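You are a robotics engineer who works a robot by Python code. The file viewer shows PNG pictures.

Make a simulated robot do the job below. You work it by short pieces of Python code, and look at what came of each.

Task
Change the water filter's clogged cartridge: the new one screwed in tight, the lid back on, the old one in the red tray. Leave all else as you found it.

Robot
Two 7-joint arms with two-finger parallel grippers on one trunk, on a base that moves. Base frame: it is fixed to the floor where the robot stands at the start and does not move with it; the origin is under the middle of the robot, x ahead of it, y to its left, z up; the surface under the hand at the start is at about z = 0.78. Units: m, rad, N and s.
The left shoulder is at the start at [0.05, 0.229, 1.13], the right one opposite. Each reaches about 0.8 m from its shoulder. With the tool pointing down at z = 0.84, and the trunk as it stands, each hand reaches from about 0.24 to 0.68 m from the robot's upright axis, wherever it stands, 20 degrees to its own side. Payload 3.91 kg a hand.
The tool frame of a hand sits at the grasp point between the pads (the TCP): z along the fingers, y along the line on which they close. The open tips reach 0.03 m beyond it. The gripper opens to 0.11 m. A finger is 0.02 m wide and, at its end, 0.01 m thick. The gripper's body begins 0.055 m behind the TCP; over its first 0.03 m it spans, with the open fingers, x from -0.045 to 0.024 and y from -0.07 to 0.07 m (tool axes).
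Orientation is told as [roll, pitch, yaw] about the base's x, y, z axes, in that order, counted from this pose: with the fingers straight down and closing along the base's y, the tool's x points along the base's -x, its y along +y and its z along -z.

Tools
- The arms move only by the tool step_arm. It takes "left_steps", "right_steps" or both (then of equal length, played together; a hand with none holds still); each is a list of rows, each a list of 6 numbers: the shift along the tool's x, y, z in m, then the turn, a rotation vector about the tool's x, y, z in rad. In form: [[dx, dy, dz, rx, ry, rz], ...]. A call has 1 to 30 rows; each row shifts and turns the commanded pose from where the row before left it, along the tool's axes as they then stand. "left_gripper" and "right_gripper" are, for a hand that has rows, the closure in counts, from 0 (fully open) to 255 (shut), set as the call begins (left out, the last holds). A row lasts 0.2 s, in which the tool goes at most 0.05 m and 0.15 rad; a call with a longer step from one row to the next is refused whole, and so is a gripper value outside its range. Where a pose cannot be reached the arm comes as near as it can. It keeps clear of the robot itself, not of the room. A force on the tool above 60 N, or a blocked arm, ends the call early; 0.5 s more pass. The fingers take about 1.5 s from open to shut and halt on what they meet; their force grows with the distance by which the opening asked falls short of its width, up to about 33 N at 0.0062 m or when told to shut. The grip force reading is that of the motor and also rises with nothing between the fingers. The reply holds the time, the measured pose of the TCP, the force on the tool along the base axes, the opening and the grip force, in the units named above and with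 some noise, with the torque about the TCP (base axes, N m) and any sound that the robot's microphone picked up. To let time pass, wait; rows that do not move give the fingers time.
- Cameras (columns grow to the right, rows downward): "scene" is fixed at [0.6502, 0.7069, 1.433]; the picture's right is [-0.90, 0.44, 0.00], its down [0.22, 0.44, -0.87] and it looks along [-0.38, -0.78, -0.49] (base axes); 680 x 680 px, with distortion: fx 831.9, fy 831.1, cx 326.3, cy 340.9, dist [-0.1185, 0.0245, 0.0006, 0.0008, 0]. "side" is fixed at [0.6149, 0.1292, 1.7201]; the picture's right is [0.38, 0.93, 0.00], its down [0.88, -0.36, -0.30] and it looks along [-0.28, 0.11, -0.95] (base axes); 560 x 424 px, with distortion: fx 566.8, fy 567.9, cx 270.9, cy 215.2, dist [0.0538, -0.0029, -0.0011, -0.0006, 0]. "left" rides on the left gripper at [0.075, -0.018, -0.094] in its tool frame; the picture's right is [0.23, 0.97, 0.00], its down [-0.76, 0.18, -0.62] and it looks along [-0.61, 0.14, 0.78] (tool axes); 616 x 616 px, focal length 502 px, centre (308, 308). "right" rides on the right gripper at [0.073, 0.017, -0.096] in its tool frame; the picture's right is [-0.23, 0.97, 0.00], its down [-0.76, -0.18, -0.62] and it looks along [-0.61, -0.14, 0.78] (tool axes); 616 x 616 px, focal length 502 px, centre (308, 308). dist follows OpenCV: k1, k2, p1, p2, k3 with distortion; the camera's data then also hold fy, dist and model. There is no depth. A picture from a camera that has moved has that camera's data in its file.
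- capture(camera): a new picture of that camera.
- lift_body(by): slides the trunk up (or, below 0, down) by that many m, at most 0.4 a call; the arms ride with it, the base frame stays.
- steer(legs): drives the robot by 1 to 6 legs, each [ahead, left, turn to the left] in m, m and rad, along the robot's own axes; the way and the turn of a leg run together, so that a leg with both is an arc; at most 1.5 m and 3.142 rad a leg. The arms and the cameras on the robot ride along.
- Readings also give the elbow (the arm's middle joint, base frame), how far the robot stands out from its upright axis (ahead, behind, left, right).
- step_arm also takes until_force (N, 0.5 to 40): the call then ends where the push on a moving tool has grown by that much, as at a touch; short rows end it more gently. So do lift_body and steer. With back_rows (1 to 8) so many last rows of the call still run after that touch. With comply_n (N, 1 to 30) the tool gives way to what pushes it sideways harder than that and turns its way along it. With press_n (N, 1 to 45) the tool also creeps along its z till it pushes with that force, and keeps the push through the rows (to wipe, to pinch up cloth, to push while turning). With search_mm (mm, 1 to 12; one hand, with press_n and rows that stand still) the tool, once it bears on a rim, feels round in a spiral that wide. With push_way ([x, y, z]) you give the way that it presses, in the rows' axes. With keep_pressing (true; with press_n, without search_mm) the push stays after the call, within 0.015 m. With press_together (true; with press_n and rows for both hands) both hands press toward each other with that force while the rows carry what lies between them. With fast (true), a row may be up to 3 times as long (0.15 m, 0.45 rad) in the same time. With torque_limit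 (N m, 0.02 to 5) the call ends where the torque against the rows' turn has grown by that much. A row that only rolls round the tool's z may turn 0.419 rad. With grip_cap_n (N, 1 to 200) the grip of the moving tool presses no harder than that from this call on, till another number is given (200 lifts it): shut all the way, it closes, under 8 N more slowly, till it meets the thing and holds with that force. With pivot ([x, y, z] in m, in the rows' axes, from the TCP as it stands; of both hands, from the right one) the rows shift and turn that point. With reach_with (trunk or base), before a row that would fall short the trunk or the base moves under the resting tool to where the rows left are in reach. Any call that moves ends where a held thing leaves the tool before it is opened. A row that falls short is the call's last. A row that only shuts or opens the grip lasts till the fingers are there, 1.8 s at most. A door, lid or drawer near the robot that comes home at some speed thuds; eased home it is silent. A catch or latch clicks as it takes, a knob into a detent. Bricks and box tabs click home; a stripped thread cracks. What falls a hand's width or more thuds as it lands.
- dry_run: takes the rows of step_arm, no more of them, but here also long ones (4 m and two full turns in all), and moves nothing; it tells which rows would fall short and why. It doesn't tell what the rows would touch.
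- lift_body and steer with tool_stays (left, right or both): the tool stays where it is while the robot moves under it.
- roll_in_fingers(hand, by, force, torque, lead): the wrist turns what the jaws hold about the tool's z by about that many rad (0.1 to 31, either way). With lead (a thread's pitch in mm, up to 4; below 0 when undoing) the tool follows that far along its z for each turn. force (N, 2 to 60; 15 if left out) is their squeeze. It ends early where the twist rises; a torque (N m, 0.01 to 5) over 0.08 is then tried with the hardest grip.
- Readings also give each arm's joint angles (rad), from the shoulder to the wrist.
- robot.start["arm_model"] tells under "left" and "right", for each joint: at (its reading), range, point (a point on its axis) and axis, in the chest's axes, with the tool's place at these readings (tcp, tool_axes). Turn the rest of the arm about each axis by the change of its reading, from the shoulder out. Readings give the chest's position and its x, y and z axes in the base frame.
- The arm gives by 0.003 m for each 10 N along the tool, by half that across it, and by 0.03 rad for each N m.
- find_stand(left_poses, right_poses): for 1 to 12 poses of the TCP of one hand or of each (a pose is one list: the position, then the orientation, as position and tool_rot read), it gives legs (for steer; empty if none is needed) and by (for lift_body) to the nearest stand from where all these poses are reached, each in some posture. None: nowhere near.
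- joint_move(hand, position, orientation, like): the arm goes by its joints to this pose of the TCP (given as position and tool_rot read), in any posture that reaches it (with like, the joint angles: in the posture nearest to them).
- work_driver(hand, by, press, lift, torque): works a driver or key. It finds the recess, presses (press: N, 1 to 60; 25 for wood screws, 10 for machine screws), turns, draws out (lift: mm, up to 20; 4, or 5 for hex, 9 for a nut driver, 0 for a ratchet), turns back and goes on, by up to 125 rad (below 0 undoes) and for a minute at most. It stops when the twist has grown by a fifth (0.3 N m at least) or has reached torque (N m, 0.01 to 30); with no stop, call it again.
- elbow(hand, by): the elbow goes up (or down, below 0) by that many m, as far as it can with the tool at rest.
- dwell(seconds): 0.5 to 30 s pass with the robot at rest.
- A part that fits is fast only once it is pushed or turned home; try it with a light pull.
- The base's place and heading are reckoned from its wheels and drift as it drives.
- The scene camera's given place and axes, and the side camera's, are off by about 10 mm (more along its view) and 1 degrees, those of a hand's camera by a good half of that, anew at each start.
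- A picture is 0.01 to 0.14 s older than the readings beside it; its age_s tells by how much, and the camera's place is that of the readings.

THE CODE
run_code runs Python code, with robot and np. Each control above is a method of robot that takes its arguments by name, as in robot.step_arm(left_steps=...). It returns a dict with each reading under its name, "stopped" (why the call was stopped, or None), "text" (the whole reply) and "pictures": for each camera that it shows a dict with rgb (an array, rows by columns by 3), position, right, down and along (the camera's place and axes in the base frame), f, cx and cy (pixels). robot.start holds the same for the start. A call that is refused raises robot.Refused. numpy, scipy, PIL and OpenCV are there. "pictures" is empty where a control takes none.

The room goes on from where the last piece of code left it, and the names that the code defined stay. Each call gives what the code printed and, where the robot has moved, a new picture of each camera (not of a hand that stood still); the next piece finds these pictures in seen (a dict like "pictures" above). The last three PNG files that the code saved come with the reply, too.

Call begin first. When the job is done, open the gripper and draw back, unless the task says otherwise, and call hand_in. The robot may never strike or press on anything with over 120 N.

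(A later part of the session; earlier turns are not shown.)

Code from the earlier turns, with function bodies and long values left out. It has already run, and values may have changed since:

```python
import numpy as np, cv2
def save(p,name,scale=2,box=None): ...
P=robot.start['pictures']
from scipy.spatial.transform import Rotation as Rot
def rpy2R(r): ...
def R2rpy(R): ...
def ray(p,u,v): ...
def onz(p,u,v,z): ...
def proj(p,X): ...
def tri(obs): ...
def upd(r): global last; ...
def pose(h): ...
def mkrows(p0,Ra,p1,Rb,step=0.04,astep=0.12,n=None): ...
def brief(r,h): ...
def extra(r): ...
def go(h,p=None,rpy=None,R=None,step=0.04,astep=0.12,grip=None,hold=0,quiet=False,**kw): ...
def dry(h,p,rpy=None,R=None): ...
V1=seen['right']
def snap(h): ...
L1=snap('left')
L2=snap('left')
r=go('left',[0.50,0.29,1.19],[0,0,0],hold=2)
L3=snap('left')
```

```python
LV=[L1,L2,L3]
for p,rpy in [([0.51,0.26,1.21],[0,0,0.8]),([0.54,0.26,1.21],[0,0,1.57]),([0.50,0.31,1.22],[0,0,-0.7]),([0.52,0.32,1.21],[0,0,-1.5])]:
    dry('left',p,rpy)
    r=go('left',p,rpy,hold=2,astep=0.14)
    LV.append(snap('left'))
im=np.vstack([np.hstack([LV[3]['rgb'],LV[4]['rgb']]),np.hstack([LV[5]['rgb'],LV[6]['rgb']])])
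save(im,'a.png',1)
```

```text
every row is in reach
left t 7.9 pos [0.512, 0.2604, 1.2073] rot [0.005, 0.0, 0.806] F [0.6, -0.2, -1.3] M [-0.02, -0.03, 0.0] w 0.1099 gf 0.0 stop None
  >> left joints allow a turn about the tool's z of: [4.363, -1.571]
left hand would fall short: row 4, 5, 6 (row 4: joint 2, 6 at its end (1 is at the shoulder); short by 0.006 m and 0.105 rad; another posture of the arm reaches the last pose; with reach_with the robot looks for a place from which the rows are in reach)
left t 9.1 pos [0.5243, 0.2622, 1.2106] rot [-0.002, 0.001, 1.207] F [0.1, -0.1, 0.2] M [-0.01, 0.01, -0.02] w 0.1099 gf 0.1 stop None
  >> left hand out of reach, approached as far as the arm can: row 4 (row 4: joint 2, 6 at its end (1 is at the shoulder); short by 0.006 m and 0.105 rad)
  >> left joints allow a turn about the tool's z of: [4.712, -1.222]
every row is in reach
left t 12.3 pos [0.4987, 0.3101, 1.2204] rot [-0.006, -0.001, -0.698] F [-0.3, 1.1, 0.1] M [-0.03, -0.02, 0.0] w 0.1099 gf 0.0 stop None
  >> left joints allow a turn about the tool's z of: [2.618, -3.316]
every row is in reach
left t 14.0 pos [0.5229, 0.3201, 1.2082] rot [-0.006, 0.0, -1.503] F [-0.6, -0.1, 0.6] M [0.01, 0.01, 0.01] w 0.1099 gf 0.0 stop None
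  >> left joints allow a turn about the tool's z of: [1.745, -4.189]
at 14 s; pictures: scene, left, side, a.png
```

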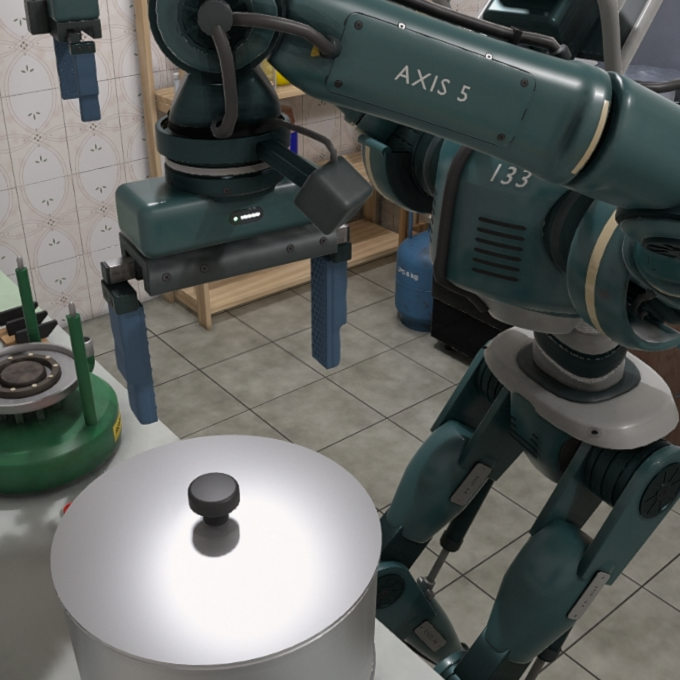

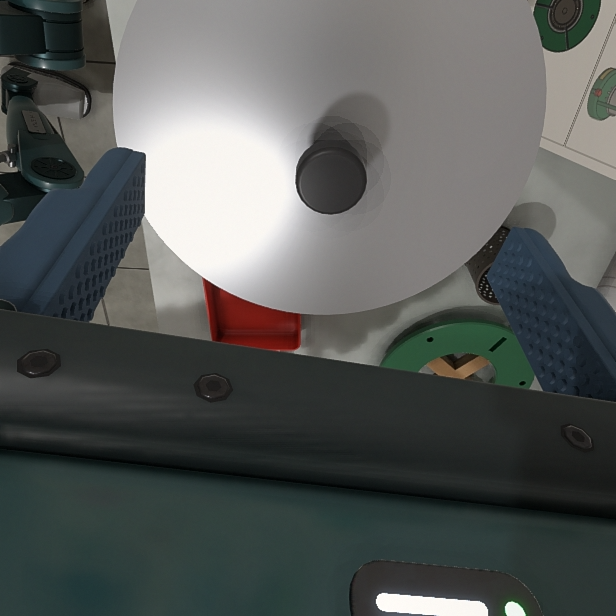

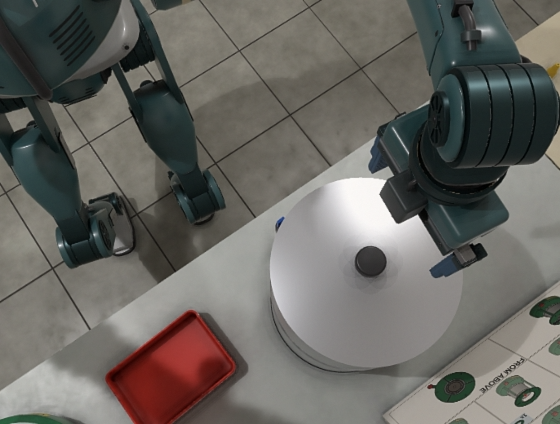

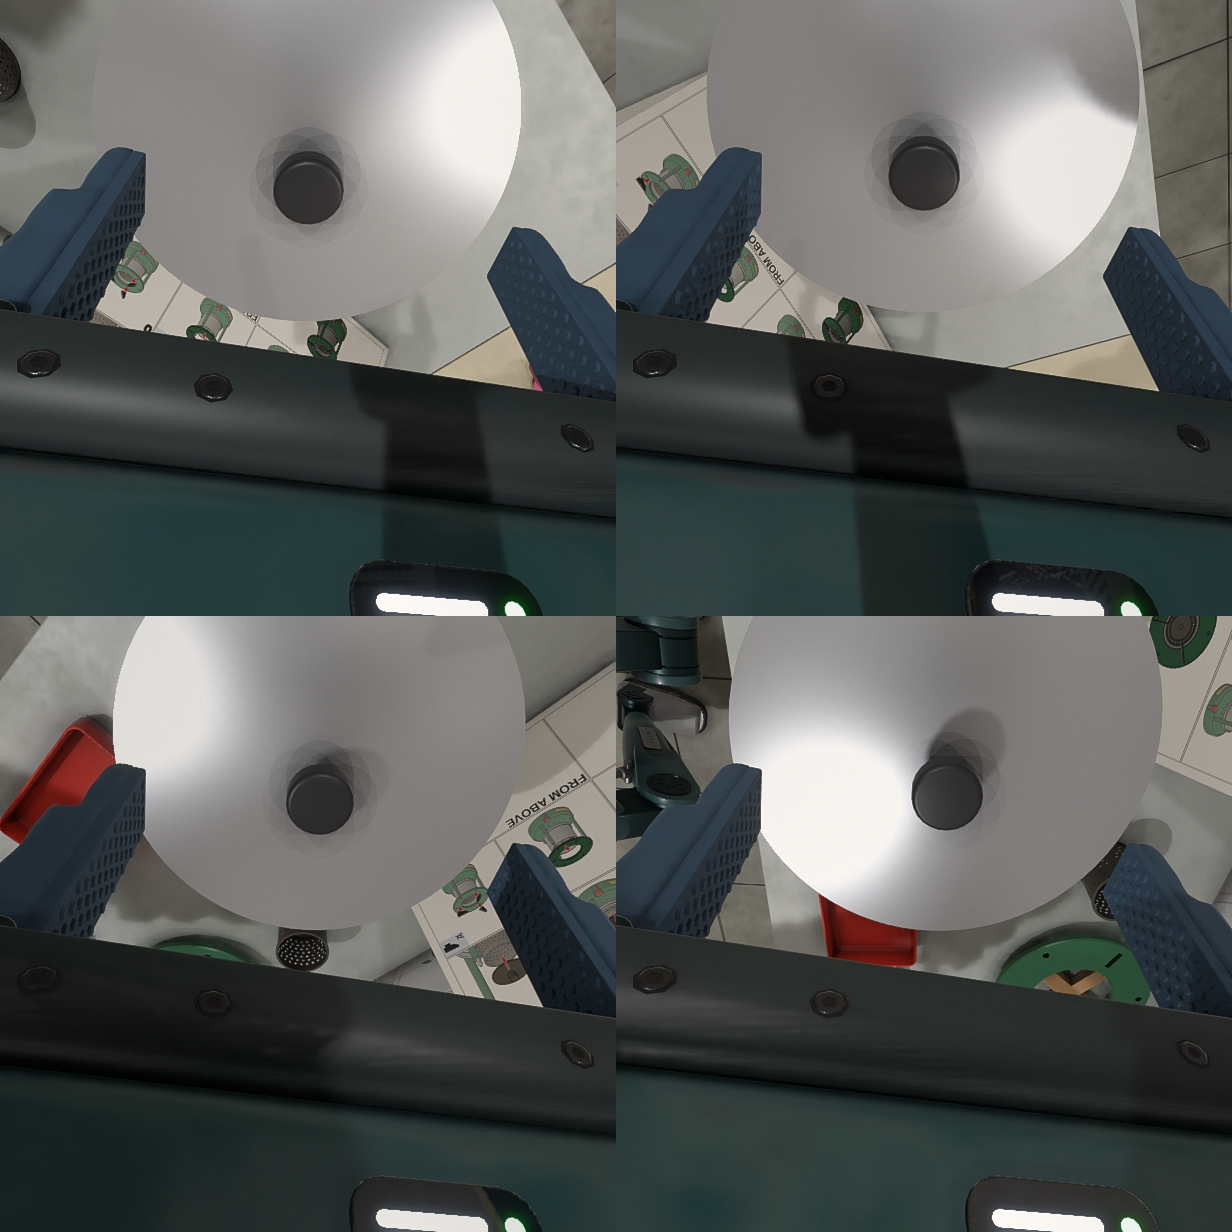

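```python
from scipy.optimize import least_squares
from scipy.ndimage import map_coordinates, gaussian_filter
def corr(p,c):
    # c: 3 shift (camera axes), 3 rotvec (camera axes)
    q=dict(p);Rc=np.stack([p['right'],p['down'],p['along']],1).astype(float)
    q['position']=np.array(p['position'])+Rc@c[:3]
    Rn=Rc@Rot.from_rotvec(c[3:6]).as_matrix()
    q['right'],q['down'],q['along']=Rn[:,0],Rn[:,1],Rn[:,2]
    return q
def circ(c,r,n=120,a0=0,a1=2*np.pi):
    a=np.linspace(a0,a1,n,endpoint=False);return np.stack([c[0]+r*np.cos(a),c[1]+r*np.sin(a),np.full(n,c[2])],1)
def fingermask(h):
    m=np.ones((616,616),np.uint8)
    if h=='left':
        polys=[[(0,235),(45,182),(78,180),(105,142),(152,145),(152,220),(100,320),(0,320)],[(480,275),(510,220),(545,225),(616,300),(616,410),(535,400)],[(0,303),(616,394),(616,616),(0,616)]]
    else:
        polys=[[(0,300),(55,235),(92,230),(124,288),(45,460),(0,465)],[(492,145),(540,135),(585,182),(616,182),(616,380),(585,380),(492,225)],[(0,452),(616,365),(616,616),(0,616)]]
    for pl in polys: cv2.fillPoly(m,[np.array(pl,np.int32)],0)
    return m
def edges(p,X,mask=None,w=6,thr=2.5,sign=0):
    uv=proj(p,X);t=np.gradient(uv,axis=0);nrm=np.stack([t[:,1],-t[:,0]],1);nrm/=np.linalg.norm(nrm,axis=1)[:,None]
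    c=uv.mean(0);nrm*=np.sign(((uv-c)*nrm).sum(1).mean())
    im=gaussian_filter(p['rgb'].astype(float),(0.7,0.7,0));H,W=im.shape[:2];out=[]
    s=np.arange(-w,w+.01,0.25)
    for a,n in zip(uv,nrm):
        q=a+s[:,None]*n
        if q.min()<1 or q[:,0].max()>W-2 or q[:,1].max()>H-2: continue
        if mask is not None and not mask[q[:,1].astype(int),q[:,0].astype(int)].all(): continue
        v=np.stack([map_coordinates(im[...,k],[q[:,1],q[:,0]],order=1) for k in range(3)],1)
        g=np.gradient(v,0.25,axis=0)
        g=np.linalg.norm(g,axis=1)/1.73 if sign==0 else sign*g.mean(1)
        g=gaussian_filter(g,1.5);i=g.argmax()
        if g[i]>thr and 1<i<len(s)-2: out.append(q[i])
    return np.array(out).reshape(-1,2)
def onzN(p,uv,z):
    if p.get('dist') is not None:
        return np.array([onz(p,u,v,z) for u,v in uv])
    d=np.array(p['along'])[None]+((uv[:,0]-p['cx'])/p['f'])[:,None]*np.array(p['right'])+((uv[:,1]-p['cy'])/p['f'])[:,None]*np.array(p['down'])
    o=np.array(p['position']);return o+d*((z-o[2])/d[:,2])[:,None]
def cres(p,uv,c,r):
    if len(uv)==0: return np.zeros(0)
    X=onzN(p,uv,c[2]);d=np.linalg.norm(X-np.array(p['position']),axis=1)
    return (np.linalg.norm(X[:,:2]-c[:2],axis=1)-r)/d*p['f']
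kn=[None,(274,226),(305,203),(308,193),(308,179),(320,188),(331,183)]
print(tri([(LV[i],*kn[i]) for i in range(1,7)]))
pts={1:[(100,150),(270,1),(449,170),(280,328)],2:[(75,105),(530,105),(310,333)],3:[(521,100),(310,321)],4:[(91,95),(523,95),(310,311)],5:[(113,105),(525,100),(320,314)],6:[(113,100),(546,105),(330,314)]}
def f(x): return np.concatenate([cres(LV[i],np.array(v,float),x[:3],x[3]) for i,v in pts.items()])
s=least_squares(f,[0.525,0.29,1.04,0.115]);print(s.x,s.fun)
rim=s.x
```

```text
(array([0.5333, 0.2949, 1.063 ]), [0.0019, 0.002, 0.0061, 0.0065, 0.0043, 0.0094])
[0.5346 0.2952 1.0203 0.1212] [ -2.2062  -2.1776   0.1968  -0.2173  -2.4441   1.9049   0.2436   9.3604
  -6.7446  -7.3534  10.1593  -6.458   -4.7006   0.7967   3.8038 -11.5056
   8.0241   9.0772]
at 14 s; pictures: none, as the robot has not moved
```

```python
sig=np.array([.006]*3+[.01]*3)
def f(x):
    c=x[7:13];out=[c/sig]
    for i,v in pts.items():
        q=corr(LV[i],c);out.append(cres(q,np.array(v,float),x[:3],x[3]))
        out.append(proj(q,x[4:7])[0]-kn[i])
    return np.concatenate(out)
s=least_squares(f,[0.53,0.29,1.03,0.118,0.53,0.29,1.07]+[0]*6);print(s.x,s.fun)
x=s.x
ML=fingermask('left')
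for it in range(2):
    E={i:edges(corr(LV[i],x[7:13]),circ(x[:3],x[3],200),ML,w=5 if it==0 else 3) for i in range(7)}
    def f(x):
        c=x[7:13];out=[c/sig]
        for i in range(7):
            q=corr(LV[i],c);out.append(cres(q,E[i],x[:3],x[3])*0.5)
            if i: out.append((proj(q,x[4:7])[0]-kn[i])*0.7)
        return np.concatenate(out)
    s=least_squares(f,x,loss='soft_l1',f_scale=0.7);x=s.x;print(x,np.sqrt(np.mean(s.fun**2)),[len(e) for e in E.values()])
CL=x[7:13].copy();rim=x[:4].copy();knob=x[4:7].copy()
print(np.sqrt(np.diag(np.linalg.inv(s.jac.T@s.jac))))
```

```text
[ 0.5349  0.2892  1.0292  0.1178  0.5345  0.2896  1.0676 -0.008   0.0006
 -0.0004 -0.0058  0.0006  0.0049] [-1.341   0.0976 -0.0619 -0.583   0.0608  0.488  -0.1146 -0.3317 -0.1928
  0.5263  0.1518  0.3915 -0.2619 -0.6419  0.0381  0.5946  0.2761  1.4537
 -1.0694 -1.2987  1.1618  0.0575 -1.2325  0.8056  0.9974 -1.4926  0.4623
 -0.4113 -0.6448 -0.1057  0.7463  0.5703  0.9036  0.093  -1.1664 -1.0335]
[ 0.5347  0.2891  1.0328  0.1168  0.5345  0.2894  1.0717 -0.0083  0.0038
  0.0004 -0.0003 -0.001   0.0142] 0.567390927487875 [63, 150, 122, 100, 103, 113, 121]
[ 0.5346  0.2891  1.0327  0.1165  0.5344  0.2894  1.0717 -0.0083  0.0037
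  0.0011  0.     -0.0012  0.0149] 0.4613589467537906 [51, 153, 117, 92, 101, 117, 119]
[0.0001 0.0001 0.0063 0.0002 0.0007 0.0005 0.0066 0.0009 0.0041 0.0049
 0.0026 0.0024 0.002 ]
at 14 s; pictures: none, as the robot has not moved
```

```python
r=go('left',[0.5345,0.2892,1.15],[0,0,0],astep=0.14,grip=245,hold=3)
r=go('left',[0.5345,0.2892,1.118],[0,0,0],hold=2)
save(r['pictures']['scene'],'a.png',3,(100,330,380,600))
r=go('left',[0.5345,0.2892,1.088],[0,0,0],step=0.002,until_force=2.5)
save(r['pictures']['scene'],'b.png',3,(100,330,380,600))
print(r['text'])
```

```text
left t 16.9 pos [0.5337, 0.2893, 1.1503] rot [0.005, -0.009, 0.002] F [-0.1, -0.5, 0.4] M [-0.01, -0.03, -0.05] w 0.0047 gf 0.1 stop None
  >> left joints allow a turn about the tool's z of: [3.491, -2.618]
left t 17.7 pos [0.5342, 0.2866, 1.1188] rot [-0.003, 0.004, 0.0] F [-0.6, -0.4, 0.5] M [0.0, 0.01, 0.04] w 0.0047 gf 0.1 stop None
  >> left joints allow a turn about the tool's z of: [3.491, -2.618]
Traceback (most recent call last):
  File "code10", line 4, in <module>
    save(r['pictures']['scene'],'a.png',3,(100,330,380,600))
         ~~~~~~~~~~~~~^^^^^^^^^
KeyError: 'scene'
at 18 s; pictures: scene, left, side
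```

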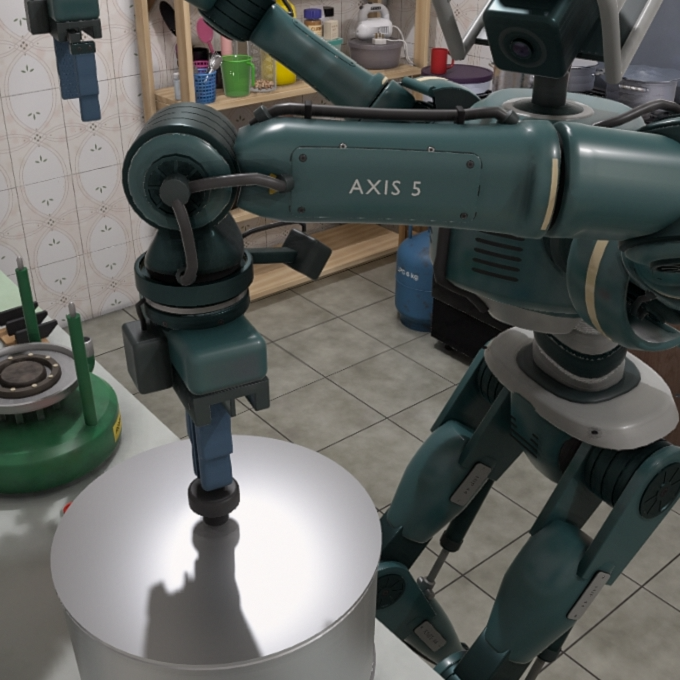

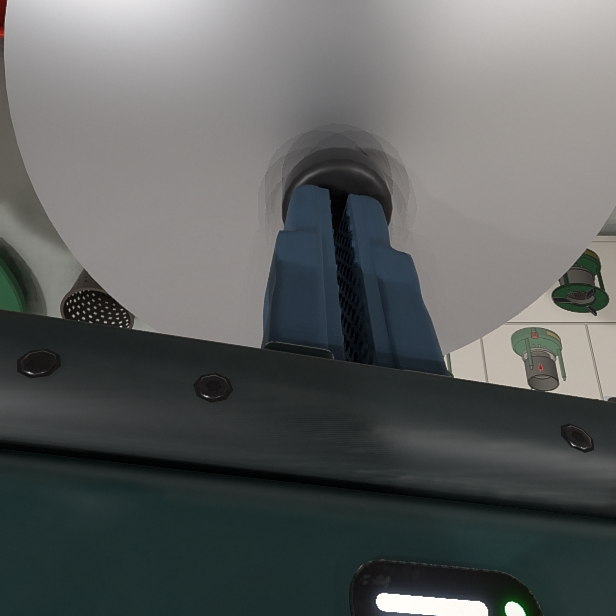

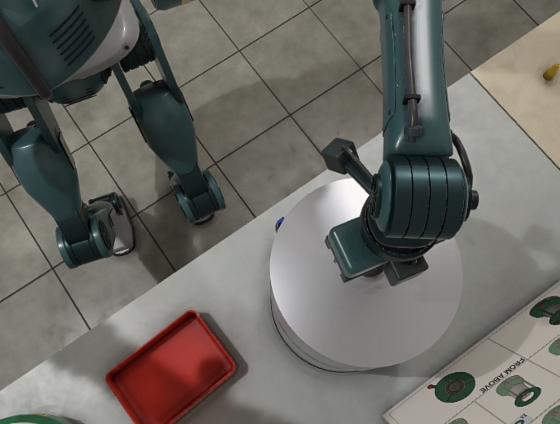

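```python
def still(h,n=3,**kw):
    r=upd(robot.step_arm(**{h+'_steps':[[0.]*6]*n},**kw));brief(r,h);extra(r);return r
r=still('left');print(r['pictures'].keys(), r['chest position'])
r=still('left')
r=go('left',[0.5345,0.2892,1.118],[0,0,0],hold=2)
r=still('left')
r=go('left',[0.5345,0.2892,1.088],[0,0,0],step=0.002,until_force=2.5)
print(r['text'])
```

```text
left t 18.3 pos [0.5343, 0.287, 1.1188] rot [-0.003, 0.004, 0.0] F [0.8, 0.0, -0.1] M [-0.04, 0.0, -0.01] w 0.0047 gf 0.2 stop None
  >> left joints allow a turn about the tool's z of: [3.491, -2.618]
dict_keys([]) [0.0006, 0.0002, 1.1291]
left t 19.0 pos [0.5343, 0.287, 1.1189] rot [-0.003, 0.004, 0.0] F [0.1, -0.3, 0.3] M [0.01, 0.01, -0.01] w 0.0047 gf 0.2 stop None
  >> left joints allow a turn about the tool's z of: [3.491, -2.618]
left t 19.7 pos [0.5358, 0.2896, 1.1189] rot [0.004, 0.0, -0.001] F [-0.4, 0.4, 0.6] M [0.04, 0.01, -0.01] w 0.0047 gf 0.0 stop None
  >> left joints allow a turn about the tool's z of: [3.491, -2.618]
left t 20.4 pos [0.5359, 0.2895, 1.119] rot [0.004, 0.0, -0.001] F [-1.0, 0.2, -0.8] M [0.0, 0.0, 0.03] w 0.0047 gf 0.0 stop None
  >> left joints allow a turn about the tool's z of: [3.491, -2.618]
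left t 21.8 pos [0.5346, 0.2915, 1.1151] rot [0.004, 0.0, -0.001] F [0.8, -0.1, 0.8] M [0.0, 0.02, -0.01] w 0.0049 gf 0.2 stop stopped in row 5 (left hand): the force on the tool changed by as much as was asked; the commanded pose now lies on the row's line, as far along as the tool got
  >> left joints allow a turn about the tool's z of: [3.491, -2.618]
  >> stopped in row 5 (left hand): the force on the tool changed by as much as was asked; the commanded pose now lies on the row's line, as far along as the tool got
time: 21.8
left_position: [0.5346, 0.2915, 1.1151]
left_tool_rot: [0.004, 0.0, -0.001]
left_force: [0.8, -0.1, 0.8]
left_moment: [0.0, 0.02, -0.01]
left_gripper_width: 0.0049
left_grip_force: 0.2
left_joint angles: [-0.878, 2.499, 0.944, 1.246, 2.126, -1.602, 0.438]
left_elbow: [0.2547, 0.4006, 1.2872]
right_position: [0.4979, -0.2502, 1.2512]
right_tool_rot: [0.001, 0.0, -0.001]
right_force: [0.4, 0.0, 0.5]
right_moment: [-0.01, 0.03, 0.01]
right_gripper_width: 0.1102
right_grip_force: 0.0
right_joint angles: [2.307, 0.545, -1.833, 1.056, -1.08, 1.991, -2.608]
right_elbow: [0.2563, -0.3698, 1.3094]
left joints allow a turn about the tool's z of: [3.491, -2.618]
trunk travel left (down, up): [-0.349, 0.154]
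robot x, y, heading: [0.0006, -0.0009, 0.007]
stands out: [0.58, 0.295, 0.474, 0.441]
chest position: [-0.0008, -0.0014, 1.1285]
chest axes: [[1.0, 0.0, 0.0001], [0.0, 1.0, 0.0], [-0.0001, 0.0, 1.0]]
stopped in row 5 (left hand): the force on the tool changed by as much as was asked; the commanded pose now lies on the row's line, as far along as the tool got
at 22 s; pictures: scene, left, side
```

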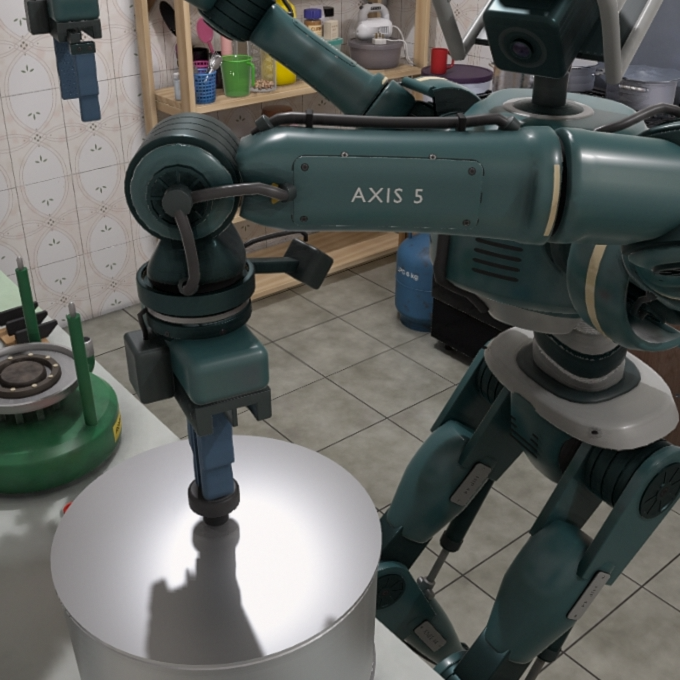

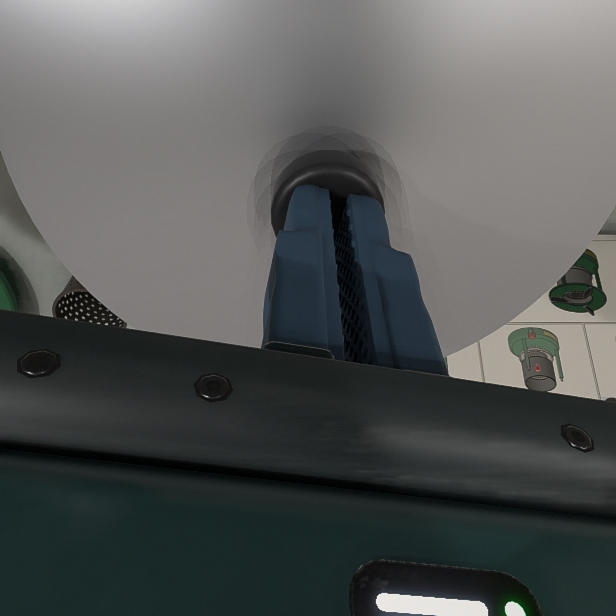

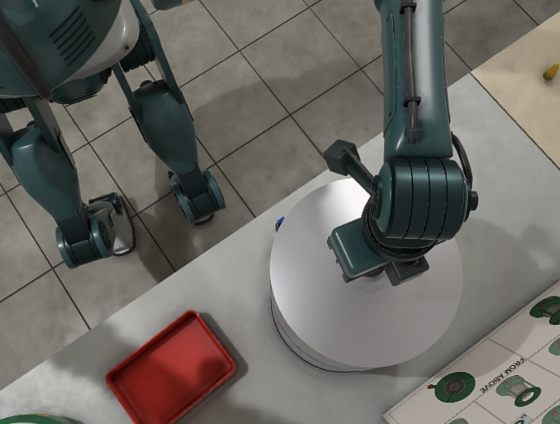

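```python
r=upd(robot.step_arm(left_steps=[[0,0,0.002,0,0,0]]*12,until_force=5));brief(r,'left');extra(r)
r=still('left',4)
```

```text
left t 23.0 pos [0.5345, 0.2913, 1.1151] rot [0.004, 0.0, -0.001] F [0.3, -0.2, -0.1] M [0.04, 0.02, -0.01] w 0.0045 gf 0.0 stop stopped in row 3 (left hand): the force on the tool changed by as much as was asked; the commanded pose now lies on the row's line, as far along as the tool got
  >> left joints allow a turn about the tool's z of: [3.491, -2.618]
  >> stopped in row 3 (left hand): the force on the tool changed by as much as was asked; the commanded pose now lies on the row's line, as far along as the tool got
left t 23.9 pos [0.5346, 0.2914, 1.1151] rot [0.004, 0.0, -0.001] F [-0.4, 0.2, -0.2] M [0.02, -0.02, -0.01] w 0.0045 gf 0.1 stop None
  >> left joints allow a turn about the tool's z of: [3.491, -2.618]
at 24 s; pictures: scene, side
```

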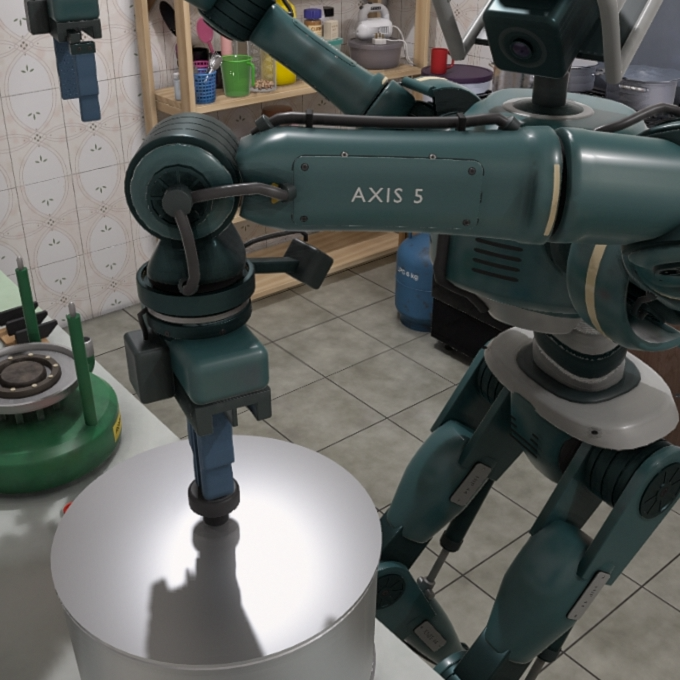

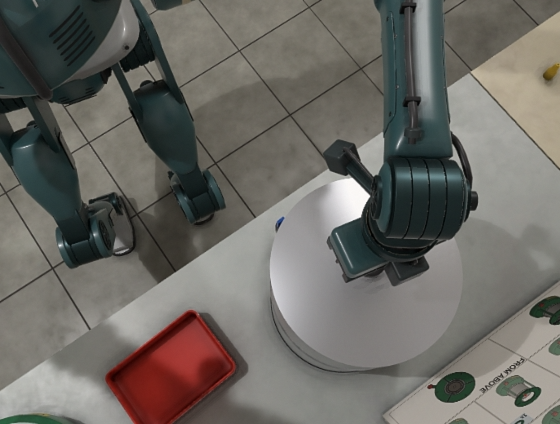

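```python
L8=snap('left');LV.append(L8)
def tool2w(p,X): return p['tp']+np.atleast_2d(X)@p['tR'].T
tips=np.array([[.01,-.055,.03],[-.01,-.055,.03],[.01,.055,.03],[-.01,.055,.03]])
print(proj(L3,tool2w(L3,tips)));print(proj(corr(L3,CL),tool2w(L3,tips)))
x=np.r_[rim,knob,CL]
ML8=np.ones((616,616),np.uint8);cv2.fillPoly(ML8,[np.array([(0,303),(616,394),(616,616),(0,616)],np.int32),np.array([(255,180),(400,180),(460,380),(255,380)],np.int32)],0)
E[7]=edges(corr(L8,CL),circ(rim[:3],rim[3],200),ML8,w=8)
def f(x):
    c=x[7:13];out=[c/sig,[(x[6]-1.084)/0.001]]
    for i in range(8):
        q=corr(LV[i],c);out.append(cres(q,E[i],x[:3],x[3])*0.5)
        if 0<i<7: out.append((proj(q,x[4:7])[0]-kn[i])*0.7)
    return np.concatenate(out)
s=least_squares(f,x,loss='soft_l1',f_scale=0.7);x=s.x;print(x,np.sqrt(np.mean(s.fun**2)))
print(proj(corr(L3,x[7:13]),tool2w(L3,tips)))
CMD={}
def go(h,p=None,rpy=None,R=None,step=0.04,astep=0.12,grip=None,hold=0,quiet=False,**kw):
    p0,Ra=CMD.get(h) or pose(h)
    p1=p0 if p is None else np.array(p,float)
    Rb=R if R is not None else (Ra if rpy is None else rpy2R(rpy))
    rows=mkrows(p0,Ra,p1,Rb,step,astep)+[[0.]*6]*hold
    CMD[h]=None
    while rows:
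        a={h+'_steps':rows[:30],**kw}
        if grip is not None: a[h+'_gripper']=grip
        r=upd(robot.step_arm(**a));rows=rows[30:]
        bad=r['stopped'] or 'out of reach' in r['text']
        if bad: break
    if not bad and not any(k in kw for k in('press_n','comply_n')): CMD[h]=(p1,Rb)
    if not quiet or bad: brief(r,h);extra(r)
    return r
def extra(r):
    skip=('time','left_','right_','trunk travel','robot x','stands','chest','left joints allow','right joints allow')
    for l in r['text'].split('\n'):
        if l.strip() and not l.startswith(skip) and l!=r['stopped']: print('  >>',l)
r=go('left',[0.5345,0.2892,1.135],[0,0,0],step=0.01)
r=go('left',grip=90,hold=5)
save(robot.capture(camera='scene')['pictures']['scene'],'a.png',3,(100,330,380,600))
save(L3,'b.png',3,(60,120,616,320))
```

```text
[[113.1905 177.8992]
 [113.5425 242.1125]
 [498.7376 259.0602]
 [469.7569 310.7051]]
[[141.8485 164.9198]
 [140.6235 230.9617]
 [528.3574 242.5655]
 [497.6466 296.0806]]
[ 0.5346  0.2892  1.0443  0.1166  0.5344  0.2891  1.0838 -0.0101  0.0113
 -0.0082  0.0007  0.004   0.0158] 0.5053548119052635
[[156.1584 147.4916]
 [153.6627 210.9787]
 [517.5623 222.3779]
 [489.2874 274.3034]]
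left t 25.0 pos [0.5347, 0.2886, 1.1339] rot [-0.008, -0.002, 0.0] F [-0.3, 0.4, 0.0] M [0.01, 0.04, -0.04] w 0.0045 gf 0.0 stop None
left t 27.1 pos [0.5348, 0.2886, 1.1337] rot [-0.008, -0.002, 0.0] F [-0.2, -0.1, 1.1] M [-0.01, -0.01, 0.0] w 0.0712 gf 0.1 stop None
at 27 s; pictures: scene, left, side, a.png, b.png
```

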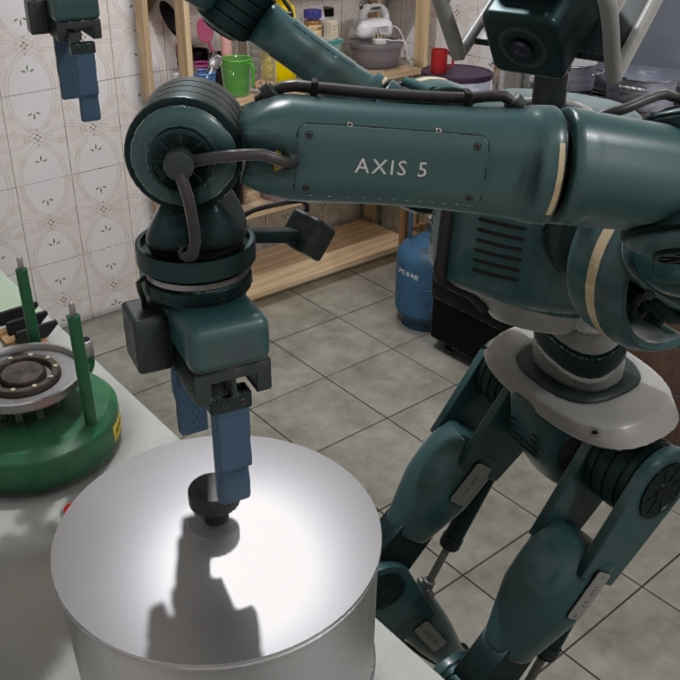

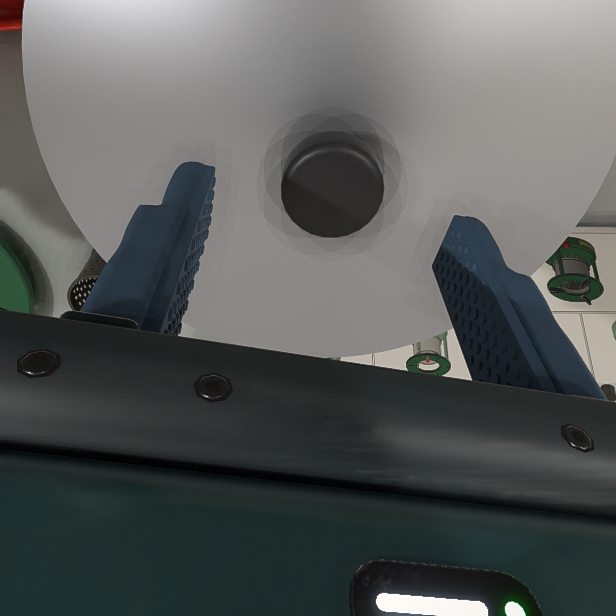

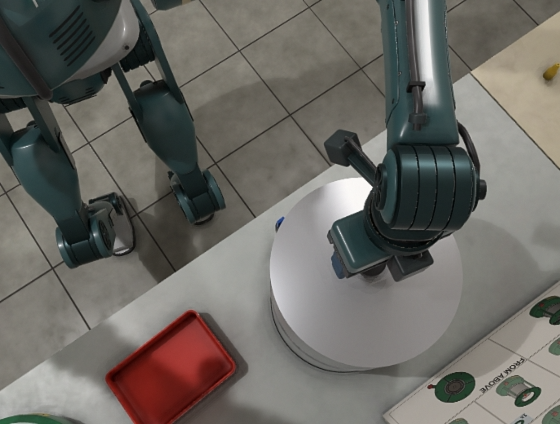

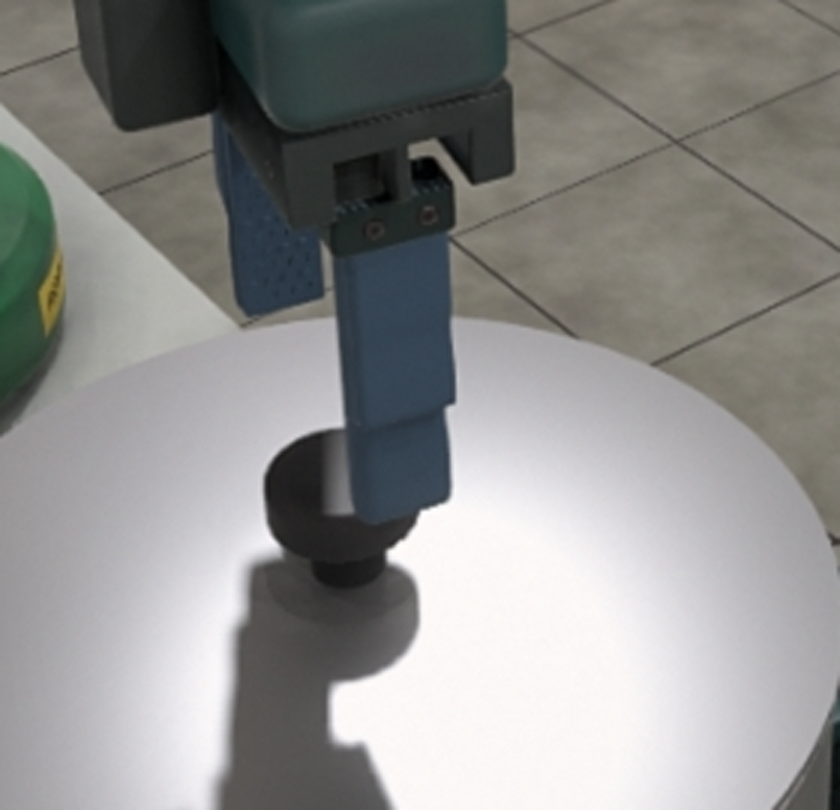

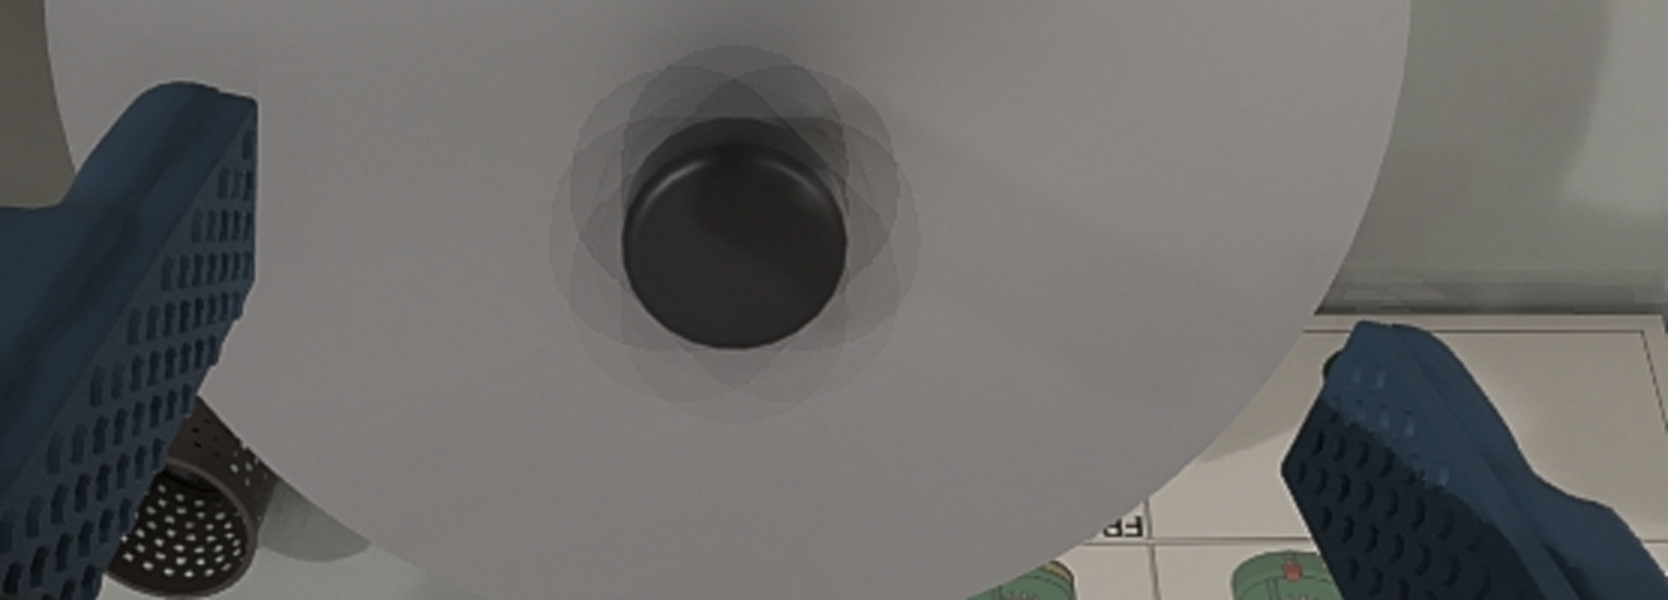

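```python
tipuv=np.array([(145.5,153),(144.5,213),(514,227),(487,276)])
def f(x):
    c=x[7:13];out=[c/sig,[(x[6]-1.084)/0.001]]
    t=tips.copy();t[:,0]*=x[13]/0.01
    out.append((proj(corr(L3,c),tool2w(L3,t))-tipuv).ravel()*0.5)
    for i in range(8):
        q=corr(LV[i],c);out.append(cres(q,E[i],x[:3],x[3])*0.5)
        if 0<i<7: out.append((proj(q,x[4:7])[0]-kn[i])*0.7)
    return np.concatenate(out)
s=least_squares(f,np.r_[x[:13],0.01],loss='soft_l1',f_scale=1);x=s.x;print(x,np.sqrt(np.mean(s.fun**2)),s.fun[7:15]*2)
CL=x[7:13].copy();rim=x[:4].copy();knob=x[4:7].copy()
CMD['left']=None
r=go('left',[0.5345,0.2892,1.094],[0,0,0],step=0.006,until_force=6)
r=still('left',3)
```

```text
[ 0.5346  0.2893  1.0427  0.1165  0.5341  0.2894  1.0829 -0.0086  0.0102
 -0.0067  0.0007  0.0005  0.0134  0.0094] 0.5313869165493262 [ 6.0367 -1.1824  5.0539 -1.3822  2.206   0.354   2.478   0.2405]
left t 29.1 pos [0.5351, 0.2906, 1.094] rot [0.005, 0.0, -0.001] F [0.1, 0.8, 0.2] M [0.03, 0.04, 0.0] w 0.0712 gf 0.1 stop None
left t 29.8 pos [0.535, 0.2906, 1.0942] rot [0.005, 0.0, -0.001] F [-0.5, -0.1, -0.3] M [-0.01, -0.05, 0.01] w 0.0712 gf 0.1 stop None
at 30 s; pictures: scene, left, side
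```

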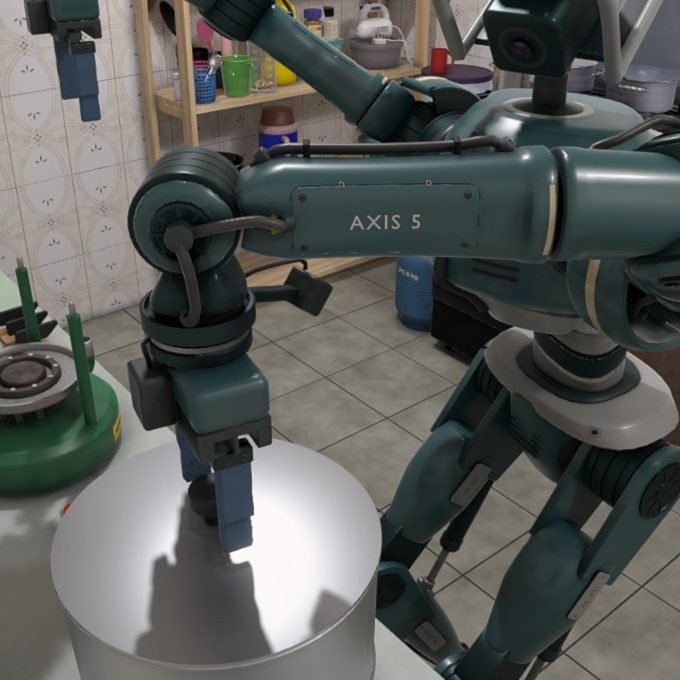

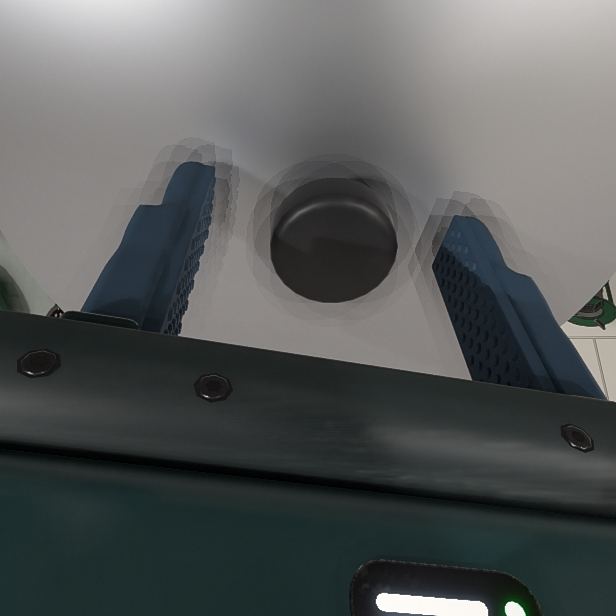

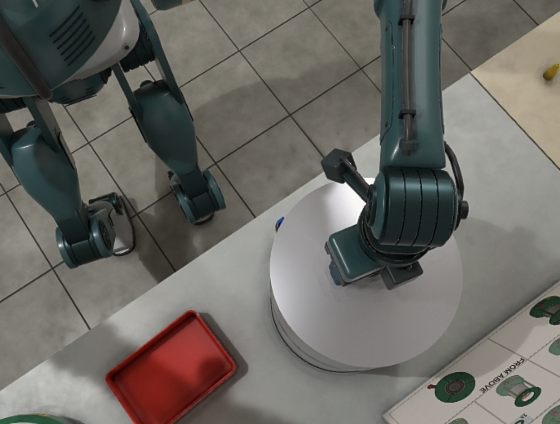

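```python
CMD['left']=None
r=go('left',[0.5346,0.2895,1.094],[0.003,0,0],hold=1)
r=go('left',grip=255,hold=7,grip_cap_n=30)
LIDGRIP=snap('left');lid_pose=pose('left')
r=go('left',[0.5346,0.2895,1.112],step=0.003,until_force=15)
r=still('left',4)
```

```text
left t 30.3 pos [0.5352, 0.2889, 1.0936] rot [0.005, 0.0, -0.001] F [0.0, 0.5, -0.3] M [-0.02, 0.0, 0.02] w 0.0712 gf 0.1 stop None
left t 32.7 pos [0.5353, 0.289, 1.0938] rot [0.005, 0.0, -0.001] F [0.0, 0.9, 0.4] M [-0.02, 0.02, -0.03] w 0.035 gf 32.6 stop None
left t 34.4 pos [0.5351, 0.2875, 1.111] rot [0.005, 0.0, -0.001] F [0.3, -0.7, -2.2] M [0.01, 0.03, -0.01] w 0.035 gf 33.0 stop None
left t 35.3 pos [0.5351, 0.2876, 1.1107] rot [0.005, 0.0, -0.001] F [0.0, -0.4, -2.0] M [0.02, -0.02, 0.01] w 0.035 gf 32.7 stop None
at 35 s; pictures: scene, left, side
```

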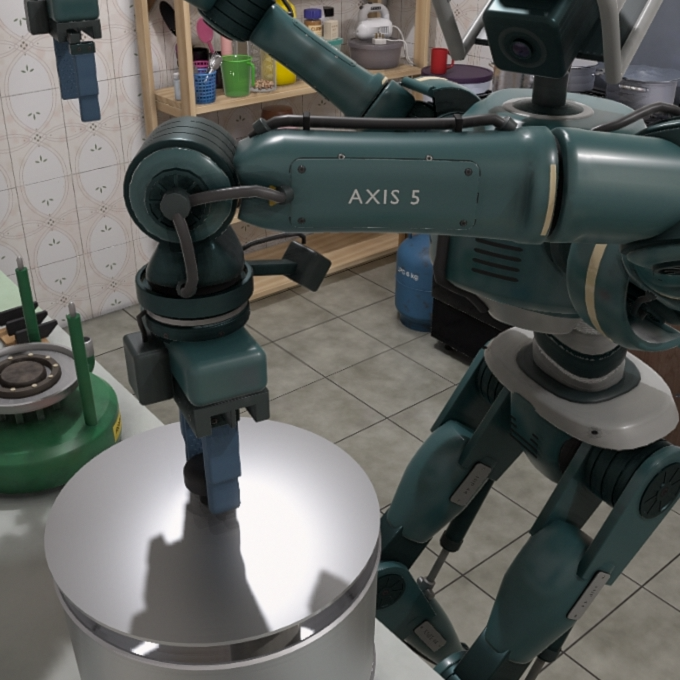

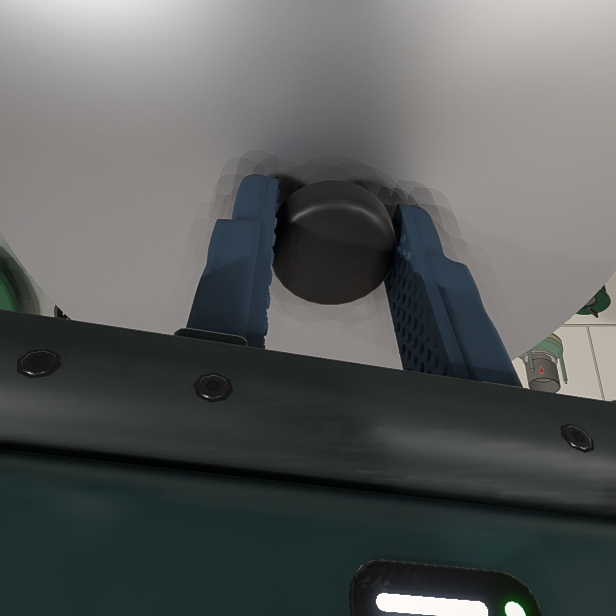

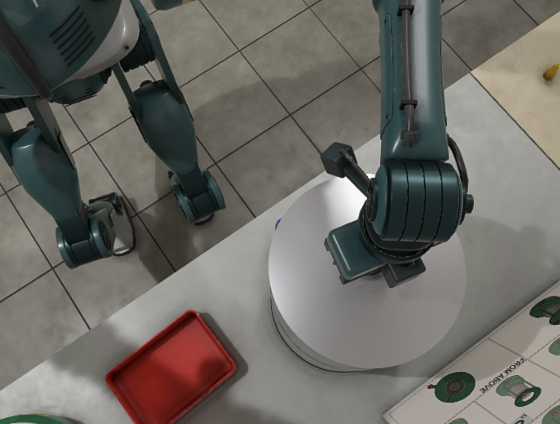

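```python
r=go('left',[0.5346,0.2895,1.16],[0,0,0],step=0.012)
save(robot.capture(camera='scene')['pictures']['scene'],'a.png',2,(0,300,450,680))
dry('left',[0.42,0.565,1.16])
r=go('left',[0.42,0.565,1.16],step=0.025)
dry('left',[0.42,0.565,0.84])
print(r['left_elbow'])
```

```text
left t 36.6 pos [0.5341, 0.288, 1.1594] rot [0.005, 0.0, -0.001] F [0.2, 0.8, -3.1] M [-0.03, 0.01, -0.03] w 0.035 gf 33.3 stop None
every row is in reach
left t 39.5 pos [0.4205, 0.5648, 1.1599] rot [-0.005, 0.003, 0.0] F [-0.3, -0.2, -2.6] M [-0.04, 0.01, -0.01] w 0.035 gf 32.8 stop None
every row is in reach
[0.1427, 0.5017, 1.2511]
at 39 s; pictures: scene, left, side, a.png
```

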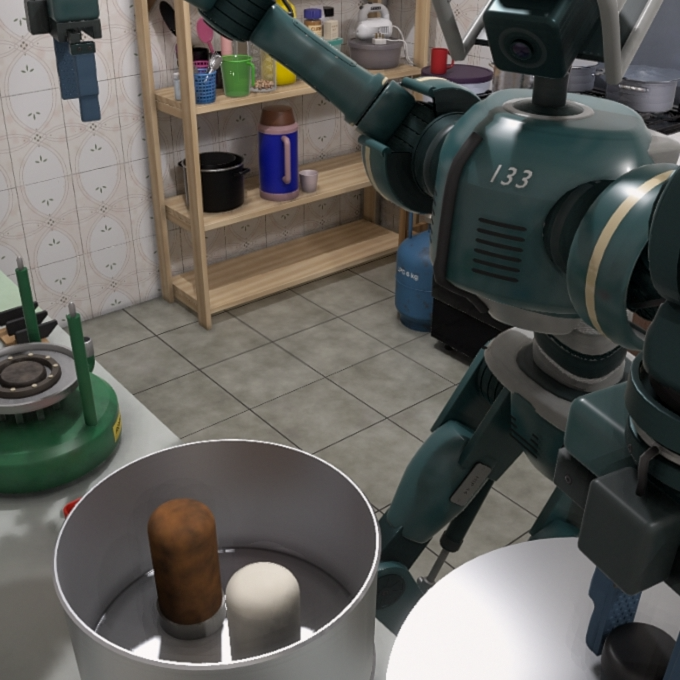

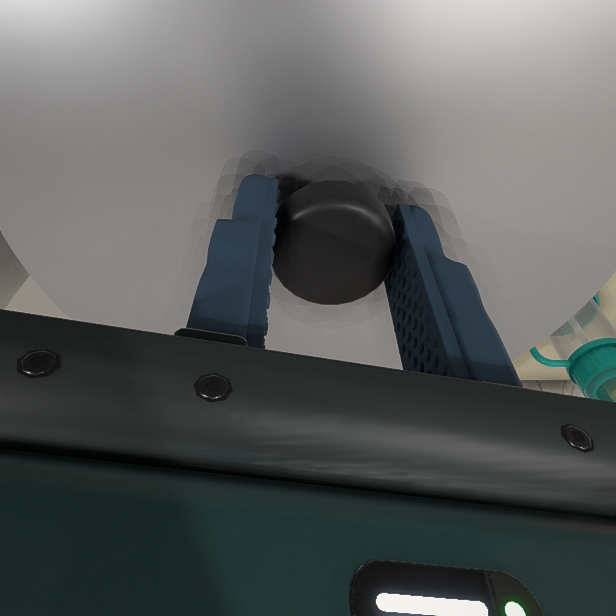

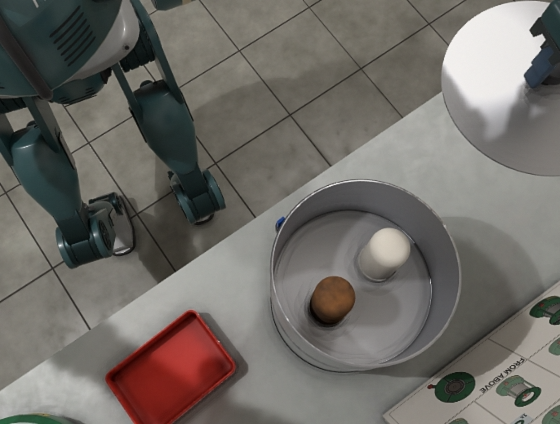

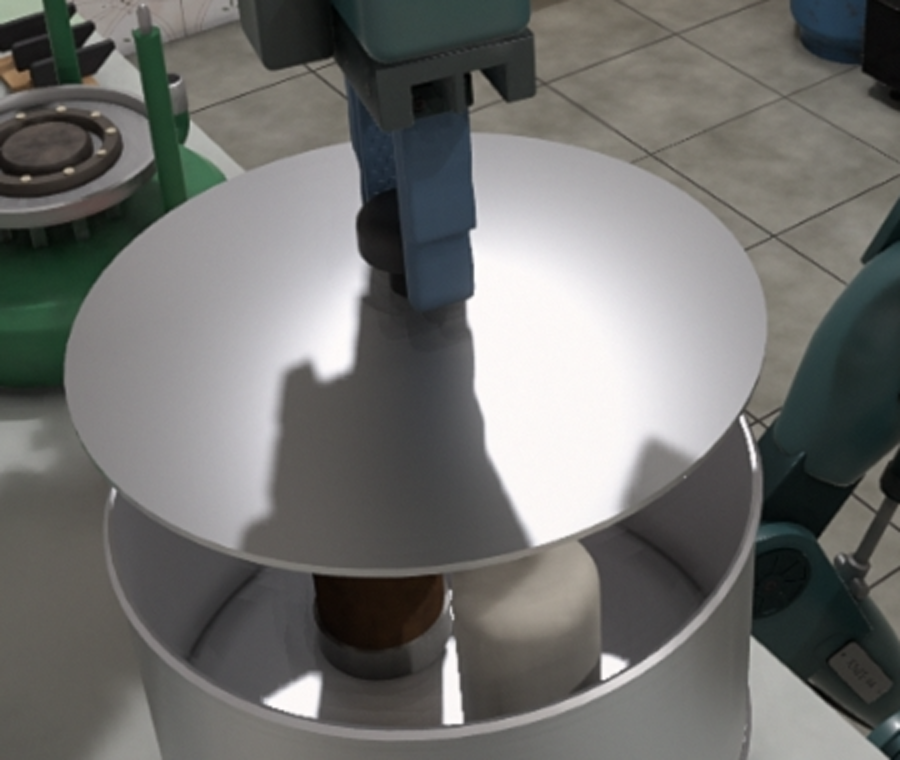

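```python
r=go('left',[0.42,0.565,0.88],step=0.025)
r=go('left',[0.42,0.565,0.82],step=0.003,until_force=4)
r=still('left',4)
```

```text
left t 42.4 pos [0.4193, 0.565, 0.8804] rot [-0.005, 0.002, 0.0] F [0.0, 0.8, -2.9] M [-0.01, 0.02, -0.02] w 0.035 gf 32.5 stop None
left t 46.0 pos [0.4211, 0.5642, 0.8416] rot [0.006, 0.0, 0.004] F [-0.7, 0.0, 0.4] M [-0.04, 0.03, 0.01] w 0.035 gf 33.2 stop stopped in row 16 (left hand): the force on the tool changed by as much as was asked; the commanded pose now lies on the row's line, as far along as the tool got
left t 46.8 pos [0.4198, 0.5638, 0.8431] rot [0.006, 0.0, 0.004] F [0.0, 0.5, -0.4] M [-0.02, 0.01, -0.04] w 0.035 gf 33.3 stop None
at 47 s; pictures: scene, left, side
```

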